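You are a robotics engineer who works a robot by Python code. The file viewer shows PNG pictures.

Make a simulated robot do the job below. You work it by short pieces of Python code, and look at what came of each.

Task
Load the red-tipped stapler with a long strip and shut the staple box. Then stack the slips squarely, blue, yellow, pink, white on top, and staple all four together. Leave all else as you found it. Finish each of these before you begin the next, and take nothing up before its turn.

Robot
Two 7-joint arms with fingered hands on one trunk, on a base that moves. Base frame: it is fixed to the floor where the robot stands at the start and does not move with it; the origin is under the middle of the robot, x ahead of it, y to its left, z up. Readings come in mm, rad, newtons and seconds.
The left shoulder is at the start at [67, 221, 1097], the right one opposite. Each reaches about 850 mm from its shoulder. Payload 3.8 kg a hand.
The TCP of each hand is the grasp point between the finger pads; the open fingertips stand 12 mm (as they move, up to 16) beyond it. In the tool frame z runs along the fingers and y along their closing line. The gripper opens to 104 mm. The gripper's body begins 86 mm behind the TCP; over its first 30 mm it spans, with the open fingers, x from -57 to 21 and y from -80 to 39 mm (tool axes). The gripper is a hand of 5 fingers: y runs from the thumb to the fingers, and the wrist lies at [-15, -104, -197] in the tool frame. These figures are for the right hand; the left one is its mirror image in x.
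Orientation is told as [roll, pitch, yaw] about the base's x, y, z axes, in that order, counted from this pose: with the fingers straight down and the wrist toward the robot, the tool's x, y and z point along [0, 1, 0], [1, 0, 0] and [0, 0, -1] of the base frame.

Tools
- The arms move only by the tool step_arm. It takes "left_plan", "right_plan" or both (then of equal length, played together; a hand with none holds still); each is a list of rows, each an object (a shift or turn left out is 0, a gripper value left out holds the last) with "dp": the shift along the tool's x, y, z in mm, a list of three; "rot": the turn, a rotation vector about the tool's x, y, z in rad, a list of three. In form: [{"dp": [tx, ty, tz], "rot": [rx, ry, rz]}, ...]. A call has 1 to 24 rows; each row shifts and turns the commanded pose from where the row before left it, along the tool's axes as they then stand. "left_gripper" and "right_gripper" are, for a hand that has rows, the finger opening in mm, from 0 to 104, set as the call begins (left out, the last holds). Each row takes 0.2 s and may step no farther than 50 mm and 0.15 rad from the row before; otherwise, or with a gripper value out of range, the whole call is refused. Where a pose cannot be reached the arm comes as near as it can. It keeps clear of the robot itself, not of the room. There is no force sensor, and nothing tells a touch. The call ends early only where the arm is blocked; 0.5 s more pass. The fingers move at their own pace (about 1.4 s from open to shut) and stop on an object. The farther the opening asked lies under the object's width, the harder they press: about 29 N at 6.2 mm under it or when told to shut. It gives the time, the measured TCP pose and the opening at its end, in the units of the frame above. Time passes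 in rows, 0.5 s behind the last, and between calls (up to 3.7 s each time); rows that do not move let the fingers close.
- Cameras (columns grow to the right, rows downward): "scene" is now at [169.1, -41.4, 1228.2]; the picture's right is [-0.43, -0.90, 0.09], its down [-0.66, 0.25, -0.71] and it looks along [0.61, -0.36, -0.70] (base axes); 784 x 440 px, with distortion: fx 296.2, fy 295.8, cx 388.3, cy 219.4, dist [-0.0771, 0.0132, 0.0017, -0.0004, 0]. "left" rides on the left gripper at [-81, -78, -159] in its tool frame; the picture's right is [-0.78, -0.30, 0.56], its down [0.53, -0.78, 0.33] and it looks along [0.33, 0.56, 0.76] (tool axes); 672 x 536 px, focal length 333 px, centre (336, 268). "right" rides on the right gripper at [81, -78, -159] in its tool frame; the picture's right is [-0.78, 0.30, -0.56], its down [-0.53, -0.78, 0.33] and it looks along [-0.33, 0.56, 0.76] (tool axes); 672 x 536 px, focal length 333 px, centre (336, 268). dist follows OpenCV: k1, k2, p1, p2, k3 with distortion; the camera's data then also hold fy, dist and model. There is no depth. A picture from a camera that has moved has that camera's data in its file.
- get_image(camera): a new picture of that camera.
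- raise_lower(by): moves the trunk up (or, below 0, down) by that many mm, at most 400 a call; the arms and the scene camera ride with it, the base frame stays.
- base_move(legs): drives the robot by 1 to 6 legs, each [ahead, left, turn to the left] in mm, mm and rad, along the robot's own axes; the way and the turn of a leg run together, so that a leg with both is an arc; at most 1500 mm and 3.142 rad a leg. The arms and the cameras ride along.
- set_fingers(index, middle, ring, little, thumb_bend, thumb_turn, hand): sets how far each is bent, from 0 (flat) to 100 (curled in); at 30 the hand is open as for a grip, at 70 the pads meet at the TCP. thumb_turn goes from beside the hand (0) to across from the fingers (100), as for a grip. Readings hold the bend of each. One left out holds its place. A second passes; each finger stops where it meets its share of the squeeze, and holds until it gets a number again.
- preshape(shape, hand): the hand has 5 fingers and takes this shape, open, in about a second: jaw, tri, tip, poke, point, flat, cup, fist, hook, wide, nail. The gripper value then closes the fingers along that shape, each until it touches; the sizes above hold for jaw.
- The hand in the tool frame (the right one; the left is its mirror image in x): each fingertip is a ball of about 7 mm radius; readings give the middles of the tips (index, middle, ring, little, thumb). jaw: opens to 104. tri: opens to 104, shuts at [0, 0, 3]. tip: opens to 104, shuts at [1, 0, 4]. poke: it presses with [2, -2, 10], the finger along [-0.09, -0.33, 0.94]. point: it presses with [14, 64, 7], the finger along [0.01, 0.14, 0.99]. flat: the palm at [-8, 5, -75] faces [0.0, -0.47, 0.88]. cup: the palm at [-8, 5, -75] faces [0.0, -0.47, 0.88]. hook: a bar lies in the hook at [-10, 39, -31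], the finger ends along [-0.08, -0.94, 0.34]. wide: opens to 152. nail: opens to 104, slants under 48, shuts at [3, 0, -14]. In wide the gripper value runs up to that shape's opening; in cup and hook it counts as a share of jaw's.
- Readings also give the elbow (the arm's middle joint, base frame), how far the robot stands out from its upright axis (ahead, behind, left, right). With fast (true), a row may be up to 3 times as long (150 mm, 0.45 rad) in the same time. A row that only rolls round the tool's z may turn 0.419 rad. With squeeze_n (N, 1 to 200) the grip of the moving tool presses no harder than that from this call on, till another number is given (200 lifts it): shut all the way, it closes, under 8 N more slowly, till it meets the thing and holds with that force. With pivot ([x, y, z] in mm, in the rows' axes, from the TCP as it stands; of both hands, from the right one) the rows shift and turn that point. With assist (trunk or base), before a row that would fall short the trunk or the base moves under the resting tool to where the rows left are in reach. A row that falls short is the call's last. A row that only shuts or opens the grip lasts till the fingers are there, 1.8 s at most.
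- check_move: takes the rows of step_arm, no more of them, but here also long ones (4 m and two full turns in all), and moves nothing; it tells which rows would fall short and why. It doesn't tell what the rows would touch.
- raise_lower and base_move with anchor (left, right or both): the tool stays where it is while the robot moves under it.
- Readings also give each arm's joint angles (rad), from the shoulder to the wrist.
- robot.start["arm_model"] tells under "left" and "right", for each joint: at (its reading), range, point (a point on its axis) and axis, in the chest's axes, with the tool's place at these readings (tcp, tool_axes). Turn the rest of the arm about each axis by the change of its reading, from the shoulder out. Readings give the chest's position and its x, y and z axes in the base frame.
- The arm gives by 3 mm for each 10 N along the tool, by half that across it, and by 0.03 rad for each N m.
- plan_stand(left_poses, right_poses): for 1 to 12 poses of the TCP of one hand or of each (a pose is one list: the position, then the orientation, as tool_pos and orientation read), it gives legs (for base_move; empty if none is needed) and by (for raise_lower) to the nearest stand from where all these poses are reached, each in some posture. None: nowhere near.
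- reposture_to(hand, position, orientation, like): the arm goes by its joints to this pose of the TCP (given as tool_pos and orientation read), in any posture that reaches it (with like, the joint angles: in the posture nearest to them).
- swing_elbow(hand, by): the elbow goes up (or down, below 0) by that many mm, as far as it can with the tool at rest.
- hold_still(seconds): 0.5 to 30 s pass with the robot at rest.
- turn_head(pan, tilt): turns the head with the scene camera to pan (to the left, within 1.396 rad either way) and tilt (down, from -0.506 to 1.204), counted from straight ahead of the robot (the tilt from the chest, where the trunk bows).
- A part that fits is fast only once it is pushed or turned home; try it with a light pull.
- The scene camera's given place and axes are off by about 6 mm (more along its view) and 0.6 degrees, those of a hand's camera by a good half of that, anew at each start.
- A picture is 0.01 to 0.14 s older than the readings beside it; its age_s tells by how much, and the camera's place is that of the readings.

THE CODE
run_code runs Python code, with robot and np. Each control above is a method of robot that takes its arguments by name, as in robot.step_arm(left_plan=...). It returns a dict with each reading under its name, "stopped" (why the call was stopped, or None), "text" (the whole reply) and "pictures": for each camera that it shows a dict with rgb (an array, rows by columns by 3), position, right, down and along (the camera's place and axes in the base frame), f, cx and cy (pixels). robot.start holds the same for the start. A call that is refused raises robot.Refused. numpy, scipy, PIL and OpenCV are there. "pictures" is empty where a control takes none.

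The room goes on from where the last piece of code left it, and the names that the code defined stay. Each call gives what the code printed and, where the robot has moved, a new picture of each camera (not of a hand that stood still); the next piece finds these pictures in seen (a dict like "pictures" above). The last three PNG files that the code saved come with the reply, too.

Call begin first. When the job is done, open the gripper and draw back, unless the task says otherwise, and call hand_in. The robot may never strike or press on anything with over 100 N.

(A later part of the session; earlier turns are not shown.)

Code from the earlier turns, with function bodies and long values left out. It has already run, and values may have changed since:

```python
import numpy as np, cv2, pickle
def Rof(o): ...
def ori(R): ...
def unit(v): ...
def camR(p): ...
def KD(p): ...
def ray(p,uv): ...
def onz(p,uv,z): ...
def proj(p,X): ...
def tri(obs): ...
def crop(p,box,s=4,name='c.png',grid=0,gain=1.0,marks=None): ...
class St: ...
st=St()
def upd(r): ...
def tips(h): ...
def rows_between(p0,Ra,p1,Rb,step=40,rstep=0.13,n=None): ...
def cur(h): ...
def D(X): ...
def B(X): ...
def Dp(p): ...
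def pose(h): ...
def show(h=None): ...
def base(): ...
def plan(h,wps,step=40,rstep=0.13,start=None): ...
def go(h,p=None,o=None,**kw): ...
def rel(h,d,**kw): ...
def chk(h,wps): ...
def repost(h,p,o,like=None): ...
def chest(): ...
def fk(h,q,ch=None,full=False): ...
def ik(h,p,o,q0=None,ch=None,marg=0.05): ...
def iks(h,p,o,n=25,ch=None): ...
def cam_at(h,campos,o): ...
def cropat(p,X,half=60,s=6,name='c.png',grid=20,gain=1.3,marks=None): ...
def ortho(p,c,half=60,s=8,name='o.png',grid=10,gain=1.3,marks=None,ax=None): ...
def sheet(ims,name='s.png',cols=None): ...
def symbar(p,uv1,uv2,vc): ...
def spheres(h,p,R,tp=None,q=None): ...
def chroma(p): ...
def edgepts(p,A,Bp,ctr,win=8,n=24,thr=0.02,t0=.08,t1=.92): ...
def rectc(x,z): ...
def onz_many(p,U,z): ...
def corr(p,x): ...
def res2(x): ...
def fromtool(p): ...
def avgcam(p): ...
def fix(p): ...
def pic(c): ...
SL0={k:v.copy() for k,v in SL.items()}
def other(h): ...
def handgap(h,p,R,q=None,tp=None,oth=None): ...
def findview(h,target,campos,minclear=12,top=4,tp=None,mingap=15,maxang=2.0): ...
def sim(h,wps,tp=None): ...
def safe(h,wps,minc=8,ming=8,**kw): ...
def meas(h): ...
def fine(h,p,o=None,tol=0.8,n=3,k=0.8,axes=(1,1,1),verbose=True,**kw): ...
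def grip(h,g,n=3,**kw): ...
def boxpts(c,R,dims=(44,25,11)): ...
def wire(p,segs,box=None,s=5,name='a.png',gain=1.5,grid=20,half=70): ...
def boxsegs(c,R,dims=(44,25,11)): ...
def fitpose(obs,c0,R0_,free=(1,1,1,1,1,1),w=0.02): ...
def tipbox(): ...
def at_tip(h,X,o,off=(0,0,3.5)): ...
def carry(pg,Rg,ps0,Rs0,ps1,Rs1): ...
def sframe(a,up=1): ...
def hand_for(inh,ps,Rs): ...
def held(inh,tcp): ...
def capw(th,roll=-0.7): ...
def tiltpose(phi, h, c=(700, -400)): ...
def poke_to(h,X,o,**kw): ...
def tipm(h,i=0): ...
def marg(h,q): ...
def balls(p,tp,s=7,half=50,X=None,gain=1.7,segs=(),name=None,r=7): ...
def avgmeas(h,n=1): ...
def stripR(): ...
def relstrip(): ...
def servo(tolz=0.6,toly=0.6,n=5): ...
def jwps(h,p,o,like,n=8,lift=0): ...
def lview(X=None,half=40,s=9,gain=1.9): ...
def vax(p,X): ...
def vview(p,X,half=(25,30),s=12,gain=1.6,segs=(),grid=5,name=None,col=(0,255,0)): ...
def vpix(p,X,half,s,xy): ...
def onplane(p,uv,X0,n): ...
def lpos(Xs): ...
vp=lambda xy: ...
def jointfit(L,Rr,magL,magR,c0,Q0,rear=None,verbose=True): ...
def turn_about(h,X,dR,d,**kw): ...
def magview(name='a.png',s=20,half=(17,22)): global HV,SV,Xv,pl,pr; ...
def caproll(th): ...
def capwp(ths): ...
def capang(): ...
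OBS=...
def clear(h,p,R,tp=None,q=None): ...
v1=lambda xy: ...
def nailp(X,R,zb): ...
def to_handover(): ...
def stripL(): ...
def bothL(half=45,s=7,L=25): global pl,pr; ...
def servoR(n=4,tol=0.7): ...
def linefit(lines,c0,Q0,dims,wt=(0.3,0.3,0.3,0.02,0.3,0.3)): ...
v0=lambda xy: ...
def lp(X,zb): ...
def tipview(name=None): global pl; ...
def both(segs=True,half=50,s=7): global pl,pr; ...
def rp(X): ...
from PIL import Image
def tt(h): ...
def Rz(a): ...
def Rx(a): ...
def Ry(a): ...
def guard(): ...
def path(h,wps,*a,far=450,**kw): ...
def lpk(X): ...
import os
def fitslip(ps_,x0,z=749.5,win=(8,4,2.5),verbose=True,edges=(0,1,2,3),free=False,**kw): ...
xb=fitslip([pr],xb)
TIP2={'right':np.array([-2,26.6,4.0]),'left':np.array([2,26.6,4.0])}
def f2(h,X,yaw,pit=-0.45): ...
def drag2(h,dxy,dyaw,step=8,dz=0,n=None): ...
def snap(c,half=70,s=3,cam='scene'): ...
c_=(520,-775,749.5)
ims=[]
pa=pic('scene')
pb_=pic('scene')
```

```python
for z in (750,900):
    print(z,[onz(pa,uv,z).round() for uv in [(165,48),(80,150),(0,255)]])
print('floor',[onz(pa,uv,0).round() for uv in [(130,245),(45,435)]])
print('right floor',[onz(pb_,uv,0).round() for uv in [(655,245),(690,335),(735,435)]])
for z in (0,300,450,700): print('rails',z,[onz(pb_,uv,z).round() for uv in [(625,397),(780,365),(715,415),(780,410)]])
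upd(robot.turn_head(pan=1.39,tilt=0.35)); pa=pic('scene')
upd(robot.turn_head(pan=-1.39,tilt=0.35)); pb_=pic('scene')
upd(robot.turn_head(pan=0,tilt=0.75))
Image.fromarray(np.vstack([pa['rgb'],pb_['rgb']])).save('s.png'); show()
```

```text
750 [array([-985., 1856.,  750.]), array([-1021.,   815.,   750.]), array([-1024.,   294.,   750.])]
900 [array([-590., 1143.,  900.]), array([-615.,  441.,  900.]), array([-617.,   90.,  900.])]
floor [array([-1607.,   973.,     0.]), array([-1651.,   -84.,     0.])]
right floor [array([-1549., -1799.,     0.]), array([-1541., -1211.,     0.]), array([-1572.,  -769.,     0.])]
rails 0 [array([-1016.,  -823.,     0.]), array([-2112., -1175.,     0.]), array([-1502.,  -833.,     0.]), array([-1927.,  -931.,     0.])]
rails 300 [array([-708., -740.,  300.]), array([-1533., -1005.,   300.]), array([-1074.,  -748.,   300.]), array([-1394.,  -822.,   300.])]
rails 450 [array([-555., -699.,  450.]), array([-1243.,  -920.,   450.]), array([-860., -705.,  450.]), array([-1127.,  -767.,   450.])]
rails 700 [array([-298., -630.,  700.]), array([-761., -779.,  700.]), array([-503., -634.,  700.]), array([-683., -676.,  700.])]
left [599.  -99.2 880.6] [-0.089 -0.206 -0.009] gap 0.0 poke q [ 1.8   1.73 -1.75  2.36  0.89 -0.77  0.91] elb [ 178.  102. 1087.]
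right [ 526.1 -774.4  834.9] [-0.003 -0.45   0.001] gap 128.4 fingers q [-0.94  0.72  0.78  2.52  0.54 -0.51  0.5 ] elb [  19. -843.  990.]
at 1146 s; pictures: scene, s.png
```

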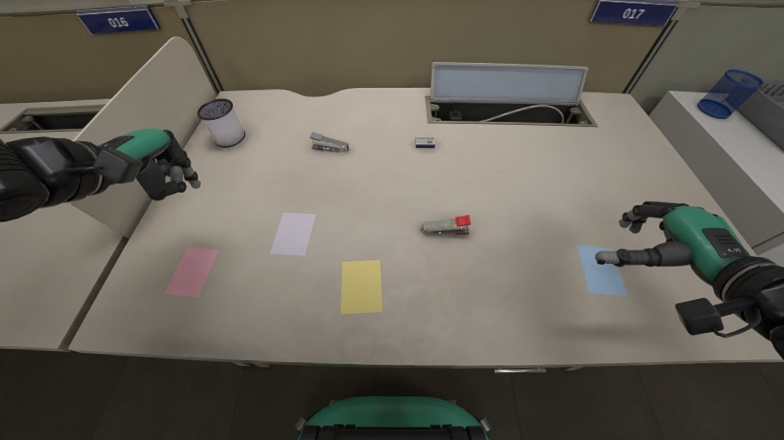

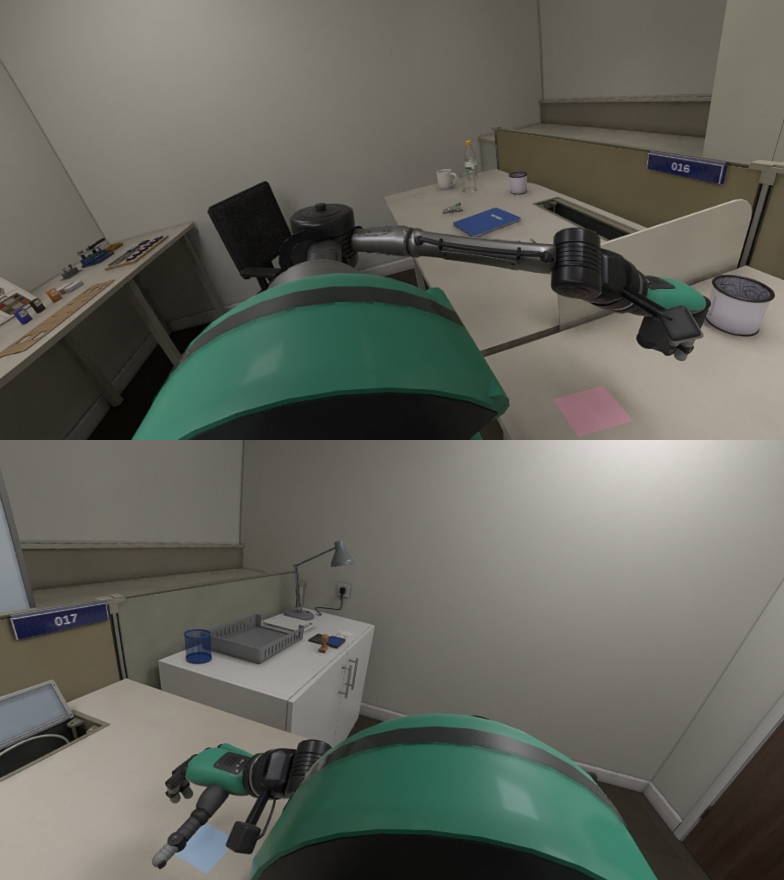

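```python
upd(robot.base_move(legs=[[-230,0,-0.009]])); st.cmd={}
print(st.r['stopped'], base()); show()
psn=pic('scene')
SLN={}
for k,x0 in (('yellow',SL0['yellow']),('white',SL0['white']),('pink',SL0['pink']),('blue',[518,-773,-0.11])):
    try: SLN[k]=fitslip(psn,x0,win=(5,3,2))
    except Exception as e: print(k,'fail')
ortho(psn,(520,-430,749.5),half=420,s=1.3,name='o1.png',grid=100)
```

```text
None (array([-102.1, -413.3]), 0.007)
left [ 370.2 -102.6  881.1] [-0.092 -0.204 -0.012] gap 0.0 poke q [ 1.8   1.73 -1.75  2.36  0.89 -0.77  0.91] elb [ -54.  101. 1091.]
right [ 295.  -778.1  834.9] [-0.005 -0.448 -0.001] gap 128.4 fingers q [-0.94  0.72  0.78  2.52  0.54 -0.51  0.5 ] elb [-207. -842.  989.]
fit [ 490.656 -358.137    0.065   91.2     65.   ] n/edge [(24, 24, -0.05), (24, 24, -0.19), (24, 24, -0.1), (24, 24, -0.17)]
fit [ 592.032 -224.819   -0.056   91.2     65.   ] n/edge [(24, 24, -0.07), (24, 24, -0.02), (24, 24, -0.07), (24, 24, -0.01)]
fit [511.958 -57.402  -0.076  91.2    65.   ] n/edge [(24, 24, -0.05), (24, 24, 0.01), (24, 24, -0.1), (24, 24, 0.03)]
fit [ 519.372 -772.819   -0.112   91.2     65.   ] n/edge [(24, 24, 0.08), (24, 24, -0.09), (24, 24, 0.05), (24, 24, -0.11)]
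at 1149 s; pictures: scene, right, left, o1.png
```

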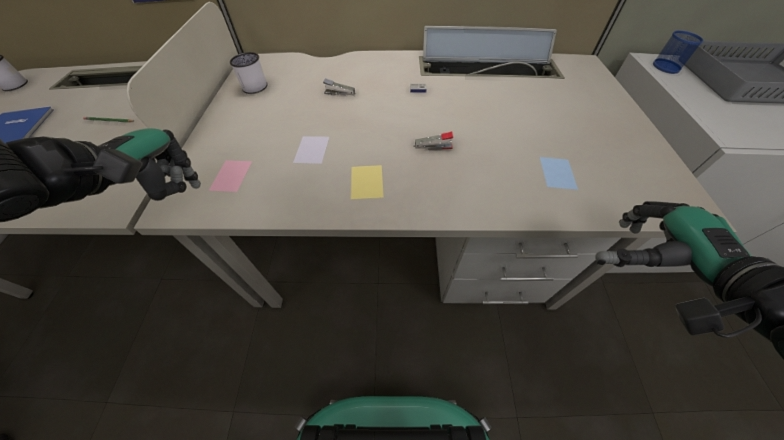

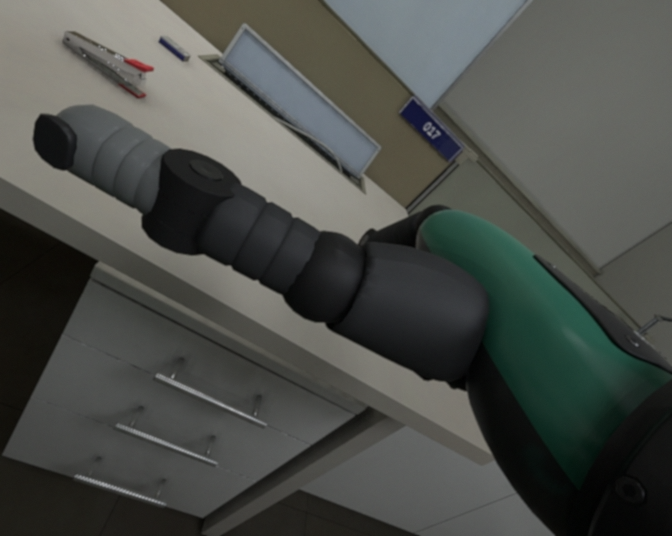

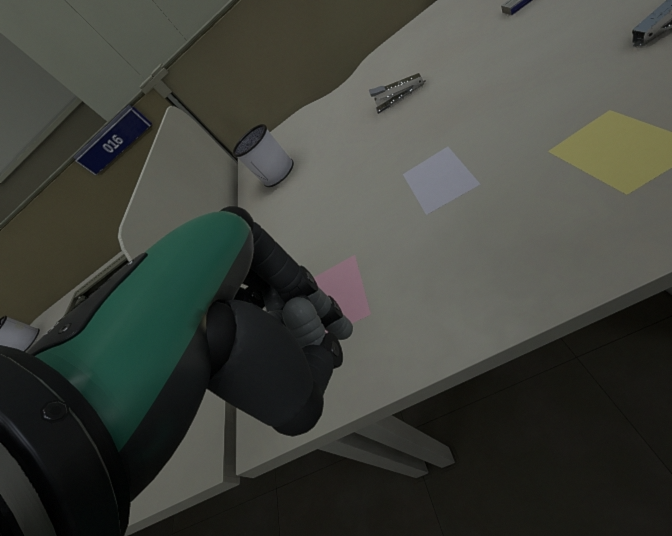

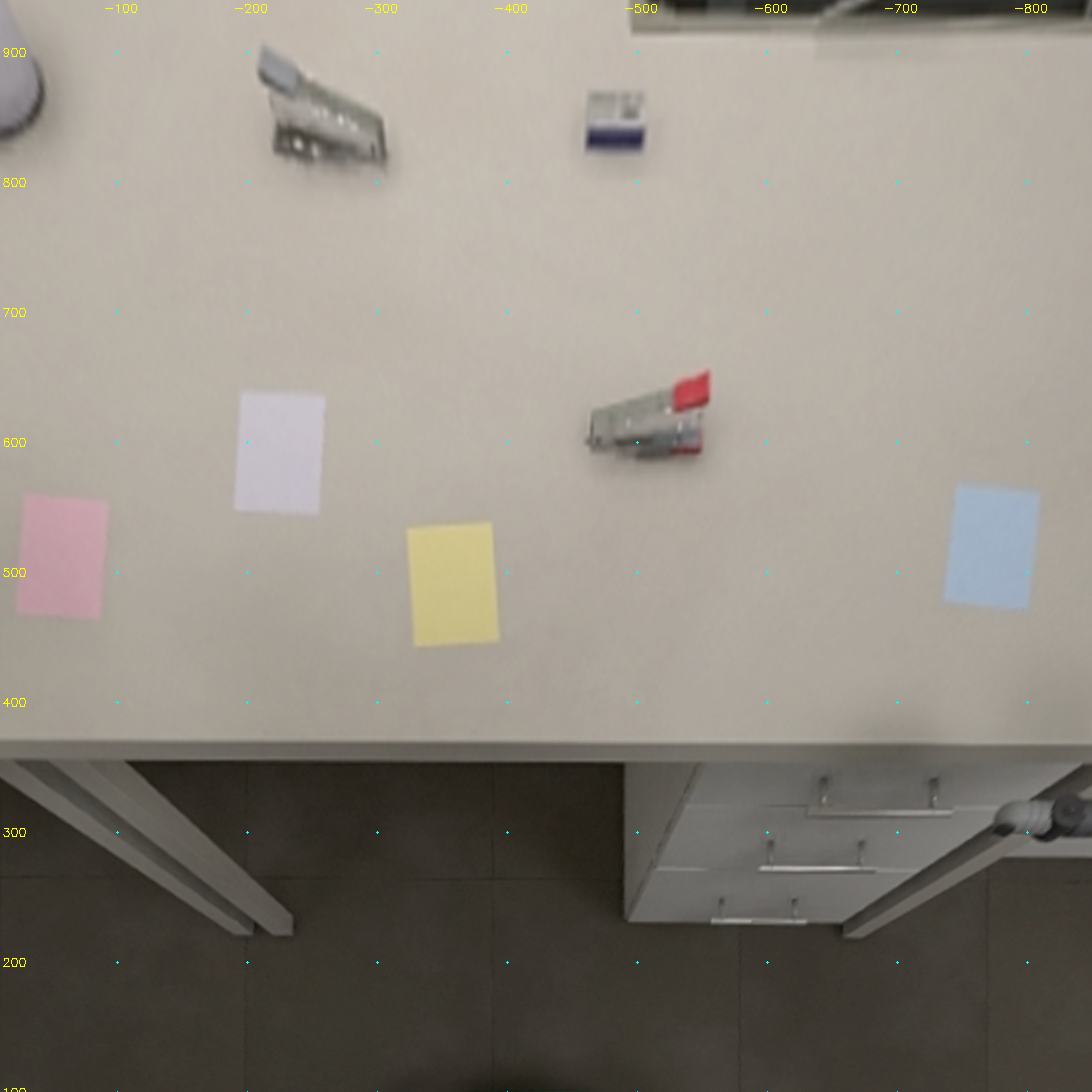

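```python
def edgeline(p,v0,v1,u0=371,z=749.5):
    out=[]
    for wn in (6,):
        import cv2
        from scipy.ndimage import map_coordinates, gaussian_filter1d
        g=p['rgb'].astype(float).mean(2)
        for v_ in np.linspace(v0,v1,12):
            us=np.arange(u0-6,u0+6,0.1); pr_=[]
            for dv in np.linspace(-6,6,9):
                uv=np.array([proj(p,np.array([uu,v_+dv,z])) for uu in us]); pr_.append(map_coordinates(g,[uv[:,1],uv[:,0]],order=1))
            d=gaussian_filter1d(np.mean(pr_,0),5,order=1); out.append((v_,us[np.argmax(d)]))
    return np.array(out)
pl=pic('left')
print(edgeline(psn,-750,-100).round(1).T); print(edgeline(pl,-330,-50).round(1).T)
upd(robot.set_fingers(index=55,middle=55,hand='right'))
rel('right',[0,0,0],squeeze_n=1)
print(st.r['right_bend'],tt('right')[:2])
xb=SLN['blue']
safe('right',[f2('right',[420,-773,850],-0.1),f2('right',[xb[0],xb[1],785],xb[2])])
fine('right',*f2('right',[xb[0],xb[1],761],xb[2]),tol=0.8,n=2)
def touch(h,n=3,d=2.0):
    for i in range(n):
        rel(h,[0,0,-d],step=d); print(tips(h)[:2].round(1).tolist(), st.r[h+'_bend'][:2])
touch('right',3)
```

```text
Traceback (most recent call last):
  File "code252", line 14, in <module>
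    print(edgeline(psn,-750,-100).round(1).T); print(edgeline(pl,-330,-50).round(1).T)
          ~~~~~~~~^^^^^^^^^^^^^^^
  File "code252", line 10, in edgeline
    uv=np.array([proj(p,np.array([uu,v_+dv,z])) for uu in us]); pr_.append(map_coordinates(g,[uv[:,1],uv[:,0]],order=1))
                                                                                              ~~^^^^^
IndexError: index 1 is out of bounds for axis 1 with size 1
at 1149 s; pictures: none, as the robot has not moved
```

```python
from scipy.ndimage import map_coordinates, gaussian_filter1d
def edgeline(p,v0,v1,u0=371,z=749.5,n=8):
    out=[]; g=p['rgb'].astype(float).mean(2)
    for v_ in np.linspace(v0,v1,n):
        us=np.arange(u0-6,u0+6,0.1); pr_=[]
        for dv in np.linspace(-6,6,9):
            uv=np.array(proj(p,np.c_[us,np.full(len(us),v_+dv),np.full(len(us),z)])).reshape(-1,2); pr_.append(map_coordinates(g,[uv[:,1],uv[:,0]],order=1))
        d=gaussian_filter1d(np.mean(pr_,0),5,order=1); out.append((v_,us[np.argmax(d)]))
    return np.array(out)
print(edgeline(psn,-750,-100).round(1).T); print(edgeline(pl,-330,-50).round(1).T)
upd(robot.set_fingers(index=55,middle=55,hand='right'))
rel('right',[0,0,0.1],squeeze_n=1)
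print(st.r['right_bend'],tt('right')[:2])
xb=SLN['blue']
safe('right',[f2('right',[420,-773,850],-0.1),f2('right',[xb[0],xb[1],785],xb[2])])
fine('right',*f2('right',[xb[0],xb[1],761],xb[2]),tol=0.8,n=2)
def touch(h,n=3,d=2.0):
    for i in range(n):
        rel(h,[0,0,-d],step=d); print(tips(h)[:2].round(1).tolist(), st.r[h+'_bend'][:2])
touch('right',3)
```

```text
[[-750.  -657.1 -564.3 -471.4 -378.6 -285.7 -192.9 -100. ]
 [ 367.9  368.   368.   369.6  369.6  369.5  369.4  371.1]]
[[-330.  -290.  -250.  -210.  -170.  -130.   -90.   -50. ]
 [ 365.   370.8  370.9  371.   371.1  371.2  371.3  371.4]]
right at [ 296.7 -779.7  834.5] err [ 1.9 -1.6 -0.8] [ 0.002 -0.     0.001] gap 127.8
[55.0, 55.0, 100.0, 100.0, 33.0, 1.0] [[  5.9  26.3   4.1]
 [-10.9  26.2   4.3]]
NOT MOVED right ikerr 1.9 clear 25.6 gap 448.3 [ 0.2   0.87 -0.17  1.89  0.2  -0.71  0.75]
right fine [ 495.1 -767.9  754.3] err [1.  0.1 1.3] [-0.001 -0.004  0.   ] it 2 cmd [ 494.1 -767.8  753.7]
right at [ 494.2 -768.2  752. ] err [ 0.1 -0.4  0.3] [-0.001 -0.004  0.   ] gap 127.8
[[520.1, -765.1, 759.8], [518.2, -781.8, 759.6]] [55.0, 55.0]
right at [ 493.1 -766.8  750.1] err [-1.   1.   0.4] [-0.    -0.004 -0.   ] gap 127.8
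[[519.0, -763.8, 757.9], [517.2, -780.5, 757.7]] [55.0, 55.0]
right at [ 495.8 -767.7  748.6] err [1.7 0.1 0.9] [-0.001 -0.005  0.003] gap 127.8
[[521.7, -764.6, 756.5], [519.9, -781.3, 756.3]] [55.0, 55.0]
at 1155 s; pictures: scene, right
```

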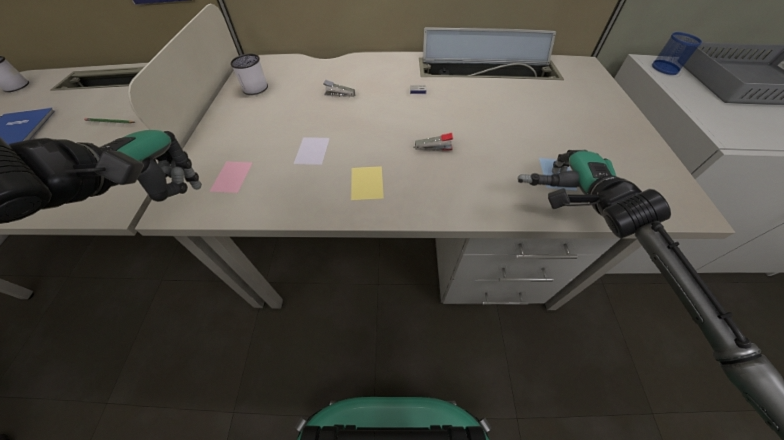

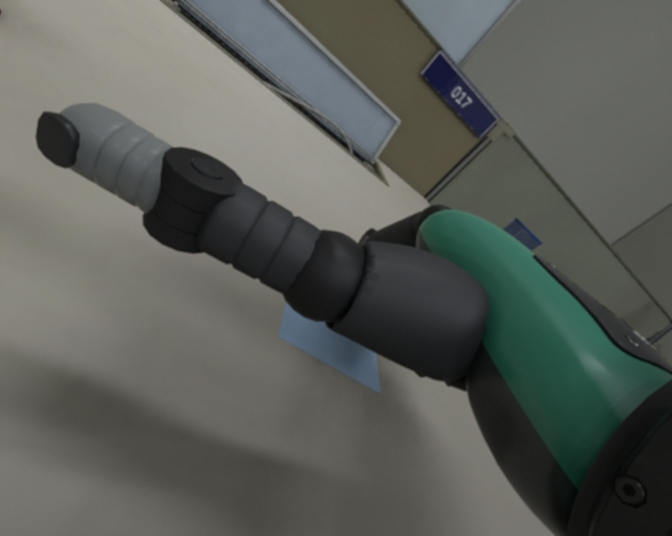

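```python
_safe0=safe
def safe(h,wps,**kw):
    p0_=cur(h)[0].copy(); r_=_safe0(h,wps,**kw)
    if np.linalg.norm(cur(h)[0]-np.array(wps[-1][0]))>1: raise RuntimeError('safe refused')
    return r_
touch('right',1,1.5)
drag2('right',[-40,173],0.13,step=10)
for i in range(4):
    rel('right',[0,0,1.5],step=1.5); print(tips('right')[:2].round(1).tolist(), st.r['right_bend'][:2])
rel('right',[0,0,10],step=4)
rel('right',[40,-60,50],step=20)
psn=pic('scene'); pr=pic('right')
ortho(pr,(480,-600,749.5),half=80,s=4,name='o1.png')
xb=fitslip(psn,[480,-600,0],win=(8,4,2))
```

```text
right at [ 496.  -767.7  748.3] err [1.9 0.1 2.1] [-0.003 -0.009  0.001] gap 127.8
[[521.9, -764.6, 756.3], [519.9, -781.2, 757.8]] [55.0, 55.0]
right at [ 454.5 -598.3  747.8] err [ 0.8 -0.2  1.6] [-0.003 -0.008 -0.002] gap 128.5
[[481.5, -592.4, 756.4], [483.1, -608.6, 757.8]] [54.0, 53.0]
right at [ 454.4 -598.3  748. ] err [ 0.7 -0.2  0.3] [-0.005 -0.004 -0.003] gap 128.4
[[481.4, -592.4, 756.4], [483.0, -608.6, 757.9]] [54.0, 53.0]
right at [ 453.8 -597.5  750.2] err [0.1 0.6 1. ] [-0.002 -0.    -0.   ] gap 128.1
[[479.4, -590.6, 757.5], [480.6, -607.9, 759.1]] [55.0, 54.0]
right at [ 453.1 -598.   750.2] err [-0.6  0.1 -0.5] [-0.002 -0.    -0.   ] gap 128.0
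[[478.8, -591.2, 757.5], [479.0, -609.1, 758.2]] [55.0, 55.0]
right at [ 452.9 -599.2  754.3] err [-0.8 -1.1  2.1] [-0.002 -0.    -0.   ] gap 128.0
[[478.5, -592.3, 761.6], [478.4, -610.1, 763.5]] [55.0, 55.0]
right at [ 454.9 -598.1  760. ] err [ 1.2 -0.  -2.2] [-0.001 -0.     0.   ] gap 128.0
right at [ 495.5 -658.3  811.3] err [ 1.8 -0.1 -0.9] [-0.002 -0.    -0.   ] gap 127.9
fit [ 480.255 -600.225    0.061   91.2     65.   ] n/edge [(24, 24, -0.01), (24, 24, -0.14), (24, 24, -0.01), (24, 24, -0.19)]
at 1164 s; pictures: scene, right, o1.png
```

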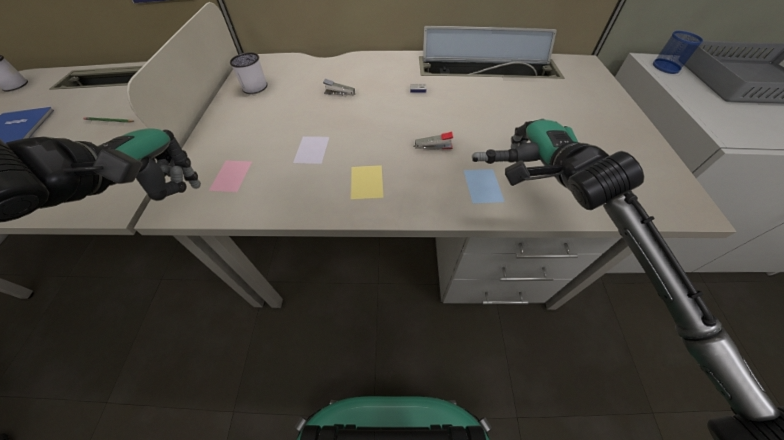

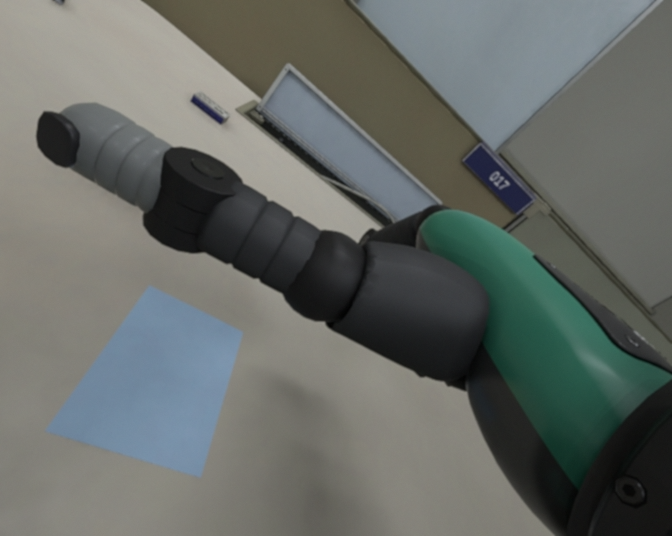

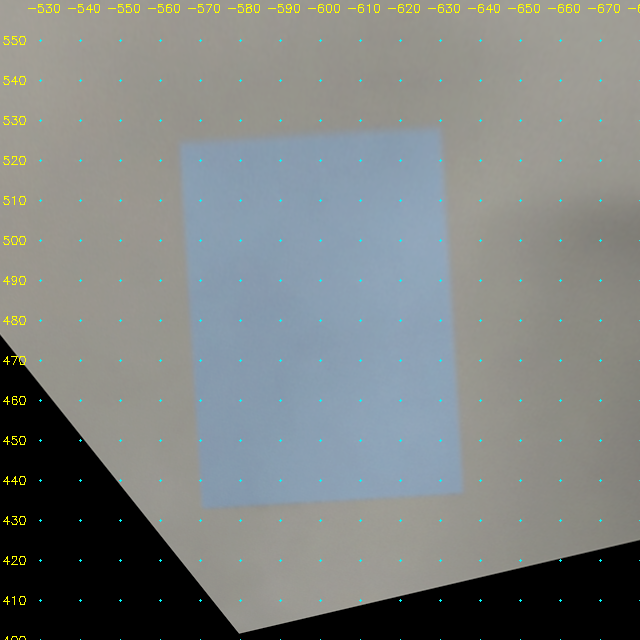

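```python
def setdown2(h,X,yaw,press=1.3):
    safe(h,[f2(h,[X[0],X[1],780],yaw)],minc=5)
    fine(h,*f2(h,[X[0],X[1],761],yaw),tol=0.8,n=2,verbose=False)
    # lower until the command is 'press' below ball contact height
    e0=pose(h)[0][2]-cur(h)[0][2]
    zb=(cur(h)[0]+cur(h)[1]@TIP2[h])[2]+e0
    d=zb-(ZB[h]-press)
    rel(h,[0,0,-d],step=2); print(tips(h)[:2].round(1).tolist(), st.r[h+'_bend'][:2])
def liftoff(h):
    for i in range(3): rel(h,[0,0,1.5],step=1.5,quiet=True)
    rel(h,[0,0,12],step=4)
ZB={'right':756.4,'left':757.0}
setdown2('right',[xb[0]+12,xb[1]],xb[2],press=1.8)
drag2('right',[-87,0],-0.061,step=8)
liftoff('right')
rel('right',[50,-60,50],step=20)
psn=pic('scene'); pr=pic('right')
ortho(pr,(400,-600,749.5),half=80,s=4,name='o1.png')
xb=fitslip(psn,[393,-600,0],win=(8,4,2))
```

```text
right at [ 469.1 -599.5  772. ] err [ 2.6  0.3 -0. ] [-0.001 -0.002 -0.004] gap 128.5
right at [ 468.6 -597.5  750.3] err [ 2.1  2.3 -2.7] [-0.002  0.002 -0.002] gap 128.3
right at [ 465.3 -601.   749.2] err [0.1 0.4 0.8] [-0.001 -0.    -0.002] gap 128.3
[[490.6, -593.1, 756.5], [491.2, -610.9, 758.3]] [55.0, 55.0]
right at [ 379.  -598.7  749.1] err [0.8 1.2 0.7] [-0.004 -0.003  0.   ] gap 128.3
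[[404.8, -592.3, 756.5], [405.5, -609.8, 757.1]] [55.0, 55.0]
right at [ 379.3 -599.3  764.4] err [ 1.   0.6 -0.5] [-0.002 -0.001  0.001] gap 128.3
right at [ 429.2 -661.3  814.8] err [ 1.  -1.5 -0.1] [-0.002 -0.001  0.001] gap 128.3
fit [ 394.272 -599.954   -0.      91.2     65.   ] n/edge [(24, 19, -0.58), (24, 24, -0.12), (24, 24, -0.26), (24, 24, -0.12)]
at 1174 s; pictures: scene, right, o1.png
```

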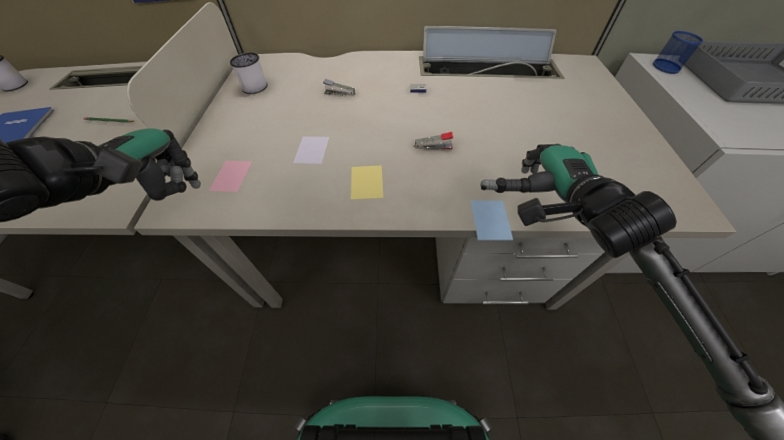

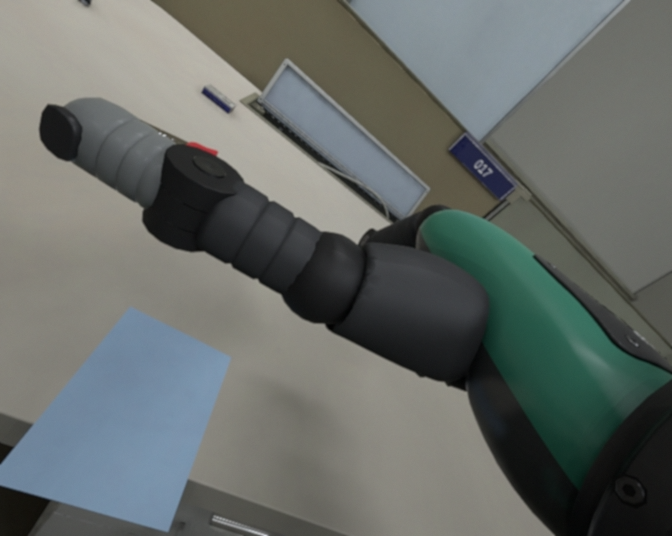

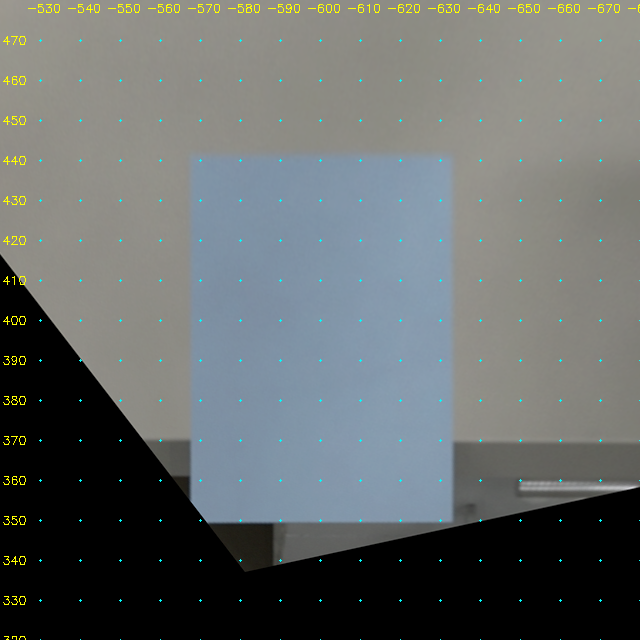

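```python
OBS['blue']=((347,-635,748),(443,-565,751))
safe('right',[(np.array([400,-760,870.]),[0,-0.5,0])])
def shape2(h):
    rel(h,[0,0,0.1],squeeze_n=200,quiet=True)
    upd(robot.preshape(shape='jaw',hand=h)); grip(h,60,n=2,squeeze_n=200)
    upd(robot.set_fingers(index=55,middle=55,ring=100,little=100,thumb_bend=30,thumb_turn=0,hand=h))
    upd(robot.hold_still(seconds=2.5))
    rel(h,[0,0,-0.1],squeeze_n=1,quiet=True)
    print(st.r[h+'_bend'],tt(h).tolist())
safe('left',[(np.array([420,-200,880.]),[0,-0.4,0])])
shape2('left')
xy_=SLN['yellow']
safe('left',[f2('left',[xy_[0]+14,xy_[1],800],xy_[2])])
```

```text
right at [ 400.1 -761.4  870.1] err [ 0.1 -1.4  0.1] [0.002 0.002 0.005] gap 128.3
left at [ 419.6 -200.2  882. ] err [-0.4 -0.2  2. ] [-0.004 -0.003 -0.003] gap 0.0
left gap 60.8 idx [-6.3, 36.9, 3.7] thumb [-0.1, -38.7, 3.2] pos [ 420.1 -200.6  882. ]
[55.0, 55.0, 100.0, 95.0, 34.0, 3.0] [[-6.1, 27.3, 4.3], [10.8, 25.8, 3.9], [23.9, -9.8, -62.8], [30.1, -14.6, -57.2], [-108.3, -27.5, -80.0]]
left at [ 476.8 -363.1  793. ] err [-2.4 -1.3  1. ] [-0.004 -0.004 -0.003] gap 127.9
at 1186 s; pictures: scene, right, left
```

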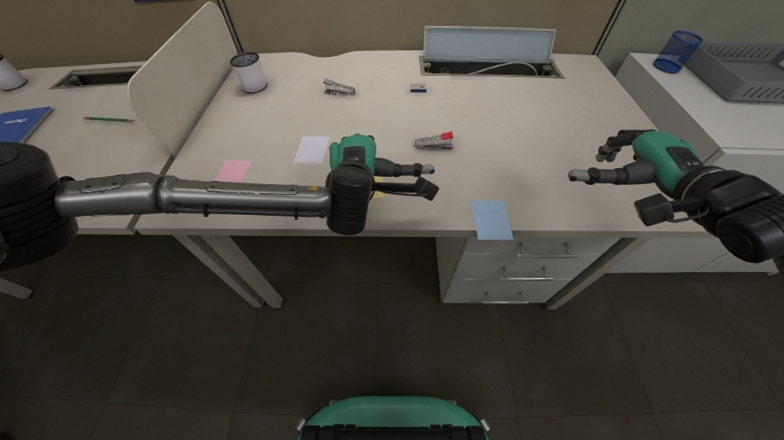

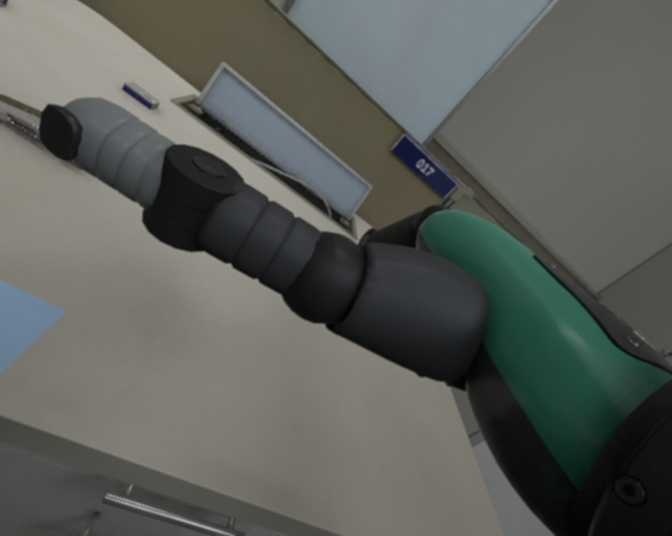

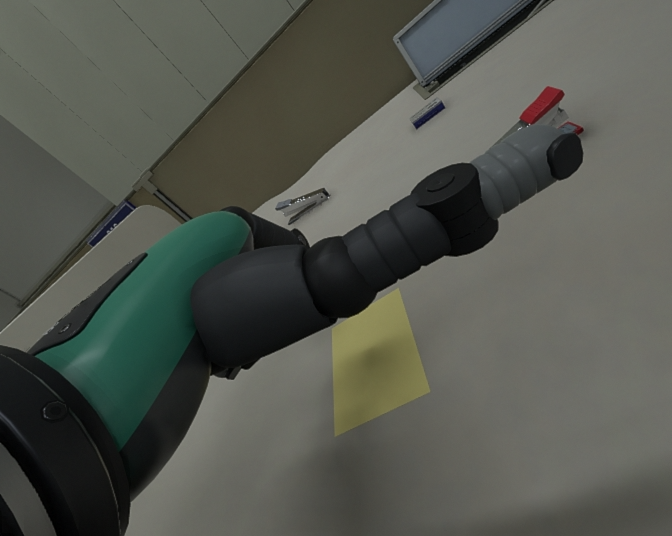

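```python
setdown2('left',[xy_[0]+14,xy_[1]],xy_[2],press=2.0)
drag2('left',[-45,-117],-0.065,step=10)
drag2('left',[-59,0],0,step=8)
liftoff('left')
rel('left',[50,50,50],step=20)
psn=pic('scene'); pl=pic('left')
ortho(pl,(400,-530,749.5),half=120,s=3.5,name='o1.png',grid=20)
xy_=fitslip(pl,[386,-475,0],win=(12,6,3)); fitslip(psn,xy_,win=(4,2)); xb=fitslip(pl,xb,win=(5,3))
```

```text
left at [ 477.6 -364.6  773. ] err [-1.6 -2.8  1. ] [-0.003 -0.001 -0.002] gap 127.9
left at [ 478.2 -362.9  754.8] err [-1.9 -2.5  1.7] [-0.002 -0.004 -0.002] gap 127.9
left at [ 480.9 -360.8  749.4] err [-0.2 -1.2  3.5] [-0.003 -0.008 -0.004] gap 127.9
[[507.6, -365.2, 757.6], [506.0, -348.6, 757.7]] [55.0, 55.0]
left at [ 435.6 -474.6  749. ] err [-0.3  0.4  3.1] [-0.001 -0.006 -0.001] gap 128.0
[[462.0, -480.7, 757.2], [463.3, -463.5, 758.0]] [54.0, 53.0]
left at [ 376.8 -476.1  749.1] err [-0.1 -1.2  3.2] [-0.003 -0.006 -0.001] gap 128.1
[[403.2, -482.2, 757.3], [404.6, -465.0, 758.1]] [54.0, 53.0]
left at [ 376.2 -477.5  749.8] err [-0.7 -2.6  2.4] [-0.001 -0.002 -0.002] gap 128.0
left at [ 376.4 -474.5  763.4] err [-0.5  0.5  1. ] [ 0.     0.001 -0.002] gap 127.8
left at [ 428.5 -423.7  812.6] err [1.6 1.2 0.2] [-0.002  0.002 -0.004] gap 127.7
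fit [ 383.033 -473.068    0.002   91.2     65.   ] n/edge [(24, 24, -0.0), (17, 17, -0.04), (0, 0, None), (16, 16, -0.05)]
fit [ 404.837 -474.148   -0.009   91.2     65.   ] n/edge [(0, 0, None), (13, 13, -0.0), (0, 0, None), (0, 0, None)]
fit [ 393.963 -599.569    0.002   91.2     65.   ] n/edge [(11, 11, 0.01), (0, 0, None), (0, 0, None), (10, 10, -0.02)]
at 1198 s; pictures: scene, left, o1.png
```

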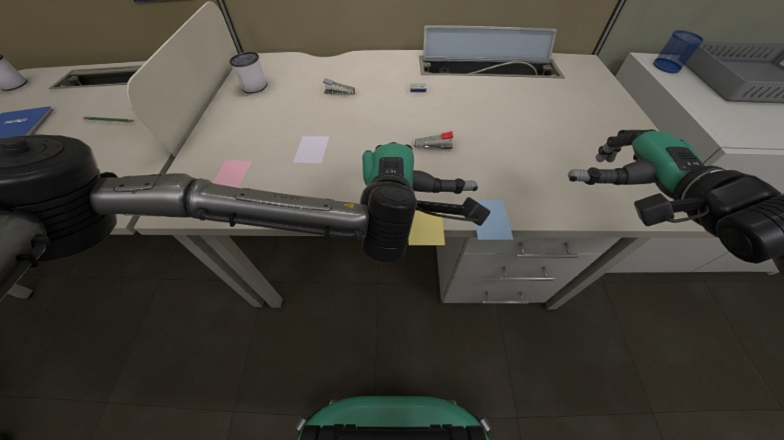

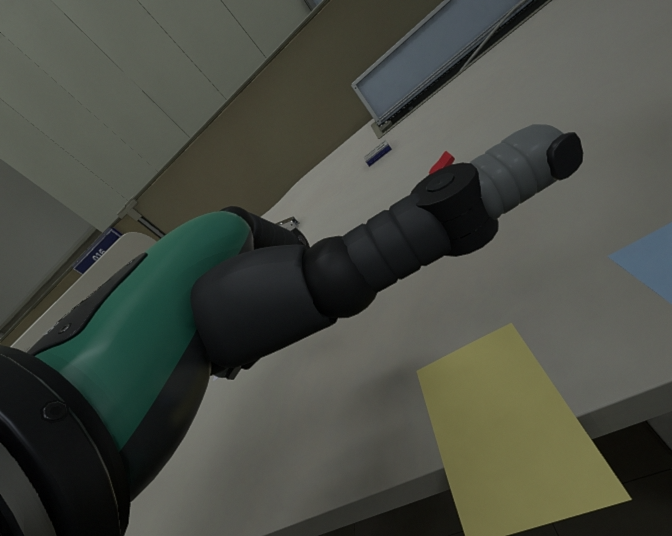

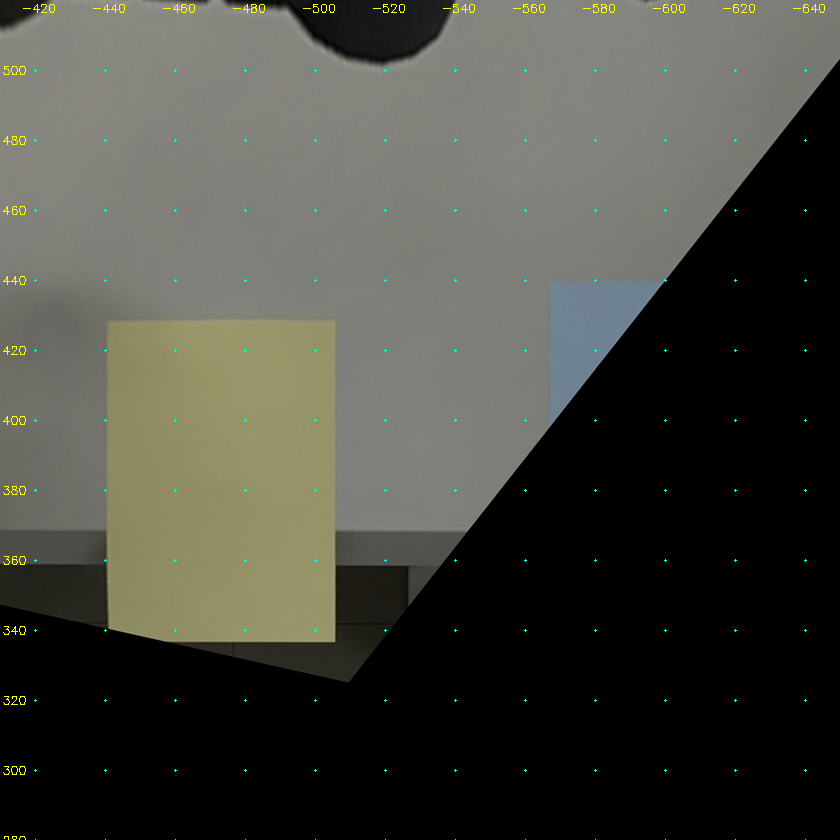

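```python
OBS['yel']=((336,-507,748),(430,-439,751))
rel('left',[0,0,0.1],squeeze_n=200,quiet=True); upd(robot.preshape(shape='poke',hand='left')); upd(robot.hold_still(seconds=1.5))
rel('right',[0,0,0.1],squeeze_n=200,quiet=True); upd(robot.preshape(shape='tip',hand='right')); grip('right',30,n=6)
print(tt('left'),tt('right'))
VIEWL=(np.array([490,-545,815.]),[0,0,-1.3])
print(sim('left',[(np.array([470,-480,830.]),[0,-0.2,-0.6]),VIEWL]))
RP=Ry(-np.pi/2)@Rof([0,0,0]); oPin=ori(RP); print(oPin, RP.round(2))
wR=[(np.array([320,-750,860.]),[0,-0.85,0]),(np.array([280,-720,800.]),[0,-1.25,0]),(np.array([280,-680,760.]),oPin),(np.array([290,-473,752.]),oPin)]
print(sim('right',wR)); print(chk('right',wR))
```

```text
right gap 28.9 idx [-0.3, 22.3, 4.0] thumb [0.2, -22.8, 3.7] pos [ 399.7 -760.8  871.5]
[[ -1.7  -0.4   3.3]
 [  8.6  -4.5 -46.8]
 [ 24.8  -7.  -56.1]
 [ 37.9  -9.2 -61.3]
 [ -5.9  -1.8 -40.5]] [[ -0.3  22.3   4. ]
 [ -8.7  -3.8 -47.2]
 [-24.3  -7.3 -55. ]
 [-37.6  -8.1 -61.1]
 [  0.2 -22.8   3.7]]
(0.1, 52.1, 122.2, array([ 1.68,  0.08, -1.67,  1.01,  1.84, -0.84, -0.5 ]))
[ 0.    -1.571  0.   ] [[ 0.  0.  1.]
 [ 1.  0.  0.]
 [ 0.  1. -0.]]
(0.0, 37.3, 79.9, array([-0.38, -0.23, -0.21,  1.55, -0.15,  1.21, -0.22]))
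right hand would fall short: row 4 (row 4: the arm would meet the robot's body; short by 119.0 mm and 0.0 rad; no clear posture reaches the last pose from here; it does with the base -71.0 mm ahead and 71.0 to the left; it does with the tool turned by [-0.157, 0.506, 0.0] rad about the base axes; with assist the robot looks for a place from which the rows are in reach)
right fingertips at the last pose, as now bent (base frame): [[418.0, -369.0, 774.0], [371.0, -392.0, 748.0], [368.0, -410.0, 745.0], [366.0, -423.0, 744.0], [417.0, -369.0, 729.0]]
at 1207 s; pictures: scene, right, left
```

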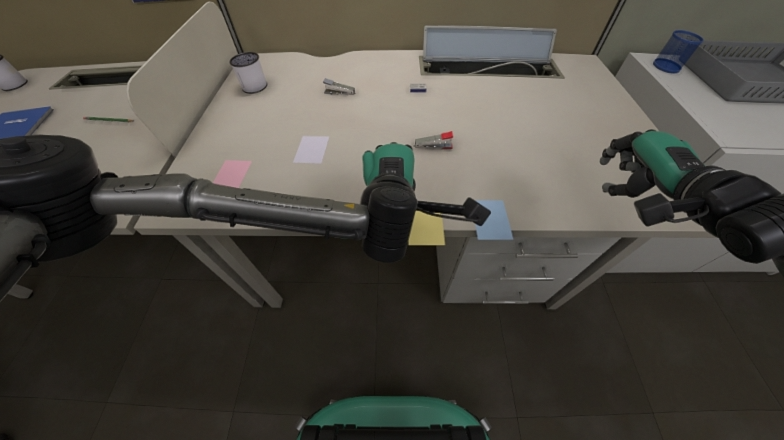

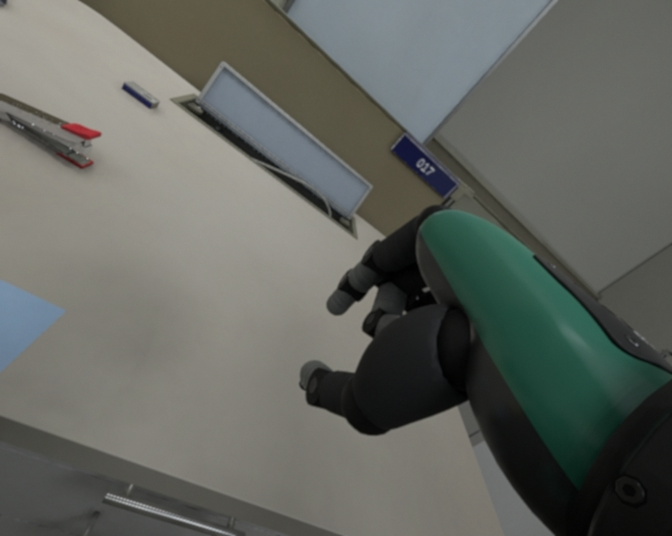

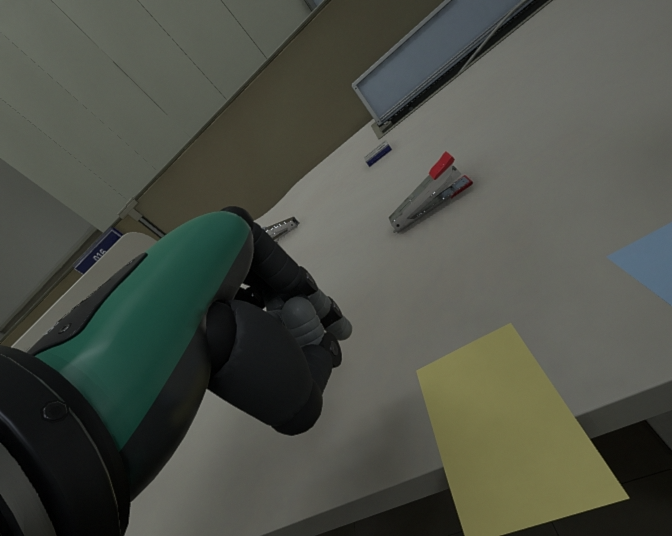

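```python
for yw_ in (0.25,0.35,0.45):
    Rp_=Rz(yw_)@RP
    wR=[(np.array([320,-750,860.]),[0,-0.85,0.1]),(np.array([290,-720,800.]),ori(Rz(yw_)@Rof([0,-1.25,0]))),(np.array([290,-680,760.]),ori(Rp_)),(np.array([312,-600,752.]),ori(Rp_)),(np.array([312,-473,752.]),ori(Rp_)),(np.array([345,-473,752.]),ori(Rp_))]
    print(yw_,sim('right',wR)); chk('right',wR)
```

```text
0.25 (0.0, 9.8, 53.9, array([-0.16,  0.06, -0.34,  1.51,  0.04,  1.08, -0.13]))
0.35 (0.0, 9.8, 53.7, array([-0.13,  0.14, -0.38,  1.51,  0.06,  1.07, -0.06]))
0.45 (0.0, 9.8, 53.5, array([-0.09,  0.22, -0.41,  1.51,  0.07,  1.07,  0.02]))
at 1207 s; pictures: scene
```

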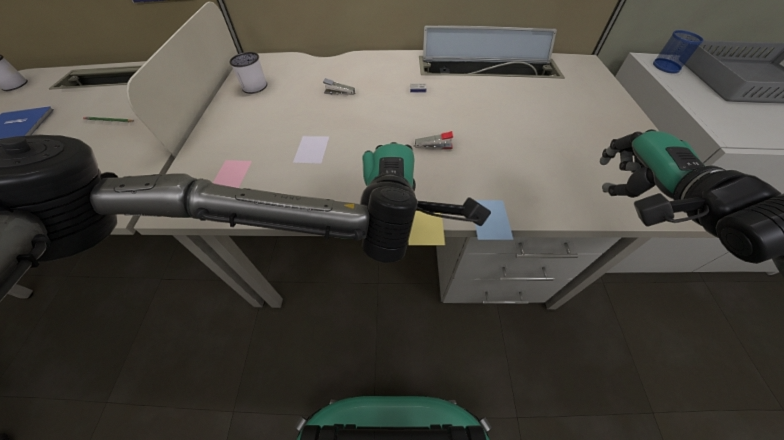

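```python
for yw_ in (0.25,0.35,0.45,0.6):
    Rp_=Rz(yw_)@RP
    wR=[(np.array([320,-750,860.]),[0,-0.85,0.1]),(np.array([290,-720,800.]),ori(Rz(yw_)@Rof([0,-1.25,0]))),(np.array([290,-680,760.]),ori(Rp_)),(np.array([312,-600,752.]),ori(Rp_)),(np.array([312,-473,752.]),ori(Rp_)),(np.array([345,-473,752.]),ori(Rp_))]
    print(yw_,chk('right',wR)[:330])
```

```text
0.25 right hand would fall short: row 5 (row 5: the arm would meet the robot's body; short by 40.0 mm and 0.0 rad; another posture of the arm reaches the last pose; with assist the robot looks for a place from which the rows are in reach)
right fingertips at the last pose, as now bent (base frame): [[470.0, -352.0, 774.0], [431.0, -3
0.35 every row is in reach
right fingertips at the last pose, as now bent (base frame): [[470.0, -352.0, 774.0], [434.0, -390.0, 748.0], [437.0, -407.0, 745.0], [440.0, -420.0, 744.0], [469.0, -352.0, 729.0]]
0.45 every row is in reach
right fingertips at the last pose, as now bent (base frame): [[470.0, -352.0, 774.0], [438.0, -393.0, 748.0], [443.0, -410.0, 745.0], [446.0, -423.0, 744.0], [469.0, -352.0, 729.0]]
0.6 every row is in reach
right fingertips at the last pose, as now bent (base frame): [[469.0, -351.0, 774.0], [444.0, -397.0, 748.0], [451.0, -413.0, 745.0], [457.0, -425.0, 744.0], [468.0, -352.0, 729.0]]
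at 1207 s; pictures: scene
```

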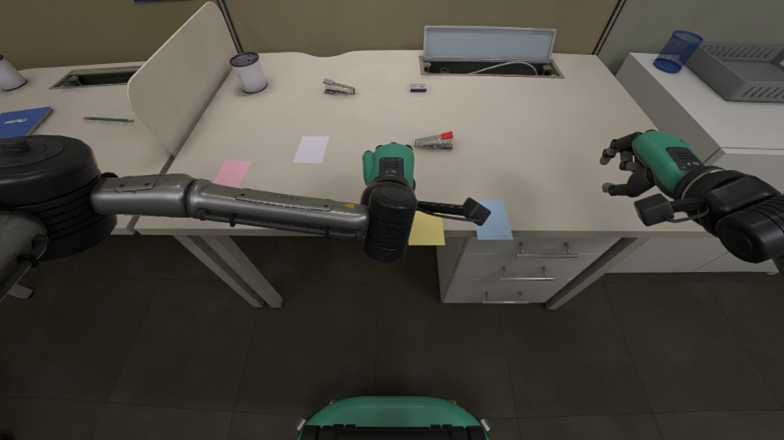

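```python
safe('left',[(np.array([470,-480,830.]),[0,-0.2,-0.6]),VIEWL])
Rp_=Rz(0.4)@RP; oPin=ori(Rp_)
wR=[(np.array([320,-750,860.]),[0,-0.85,0.1]),(np.array([290,-720,800.]),ori(Rz(0.4)@Rof([0,-1.25,0]))),(np.array([290,-680,760.]),oPin),(np.array([305,-600,752.]),oPin),(np.array([312,-480,751.]),oPin)]
safe('right',wR,minc=5); show()
pl=pic('left'); ortho(pl,(380,-535,749.5),half=120,s=3.5,name='o1.png',grid=20)
print(pl['position'])
```

```text
left at [ 488.8 -545.8  817. ] err [-1.2 -0.8  2. ] [ 0.001 -0.003 -0.006] gap 0.0
right at [ 312.3 -478.8  752.7] err [0.3 1.2 1.7] [ 0.004 -0.001 -0.008] gap 29.0
left [ 491.7 -545.5  816.3] [ 0.005  0.001 -1.304] gap 0.0 poke q [ 1.67  0.08 -1.66  1.01  1.82 -0.84 -0.5 ] elb [ 258. -200. 1060.]
right [ 312.3 -478.8  752.7] [ 2.283 -1.567 -1.891] gap 29.0 tip q [-0.2   0.21 -0.4   1.57  0.07  1.11 -0.04] elb [-119. -689.  819.]
[ 388.951 -490.983  975.84 ]
at 1214 s; pictures: scene, right, left, o1.png
```

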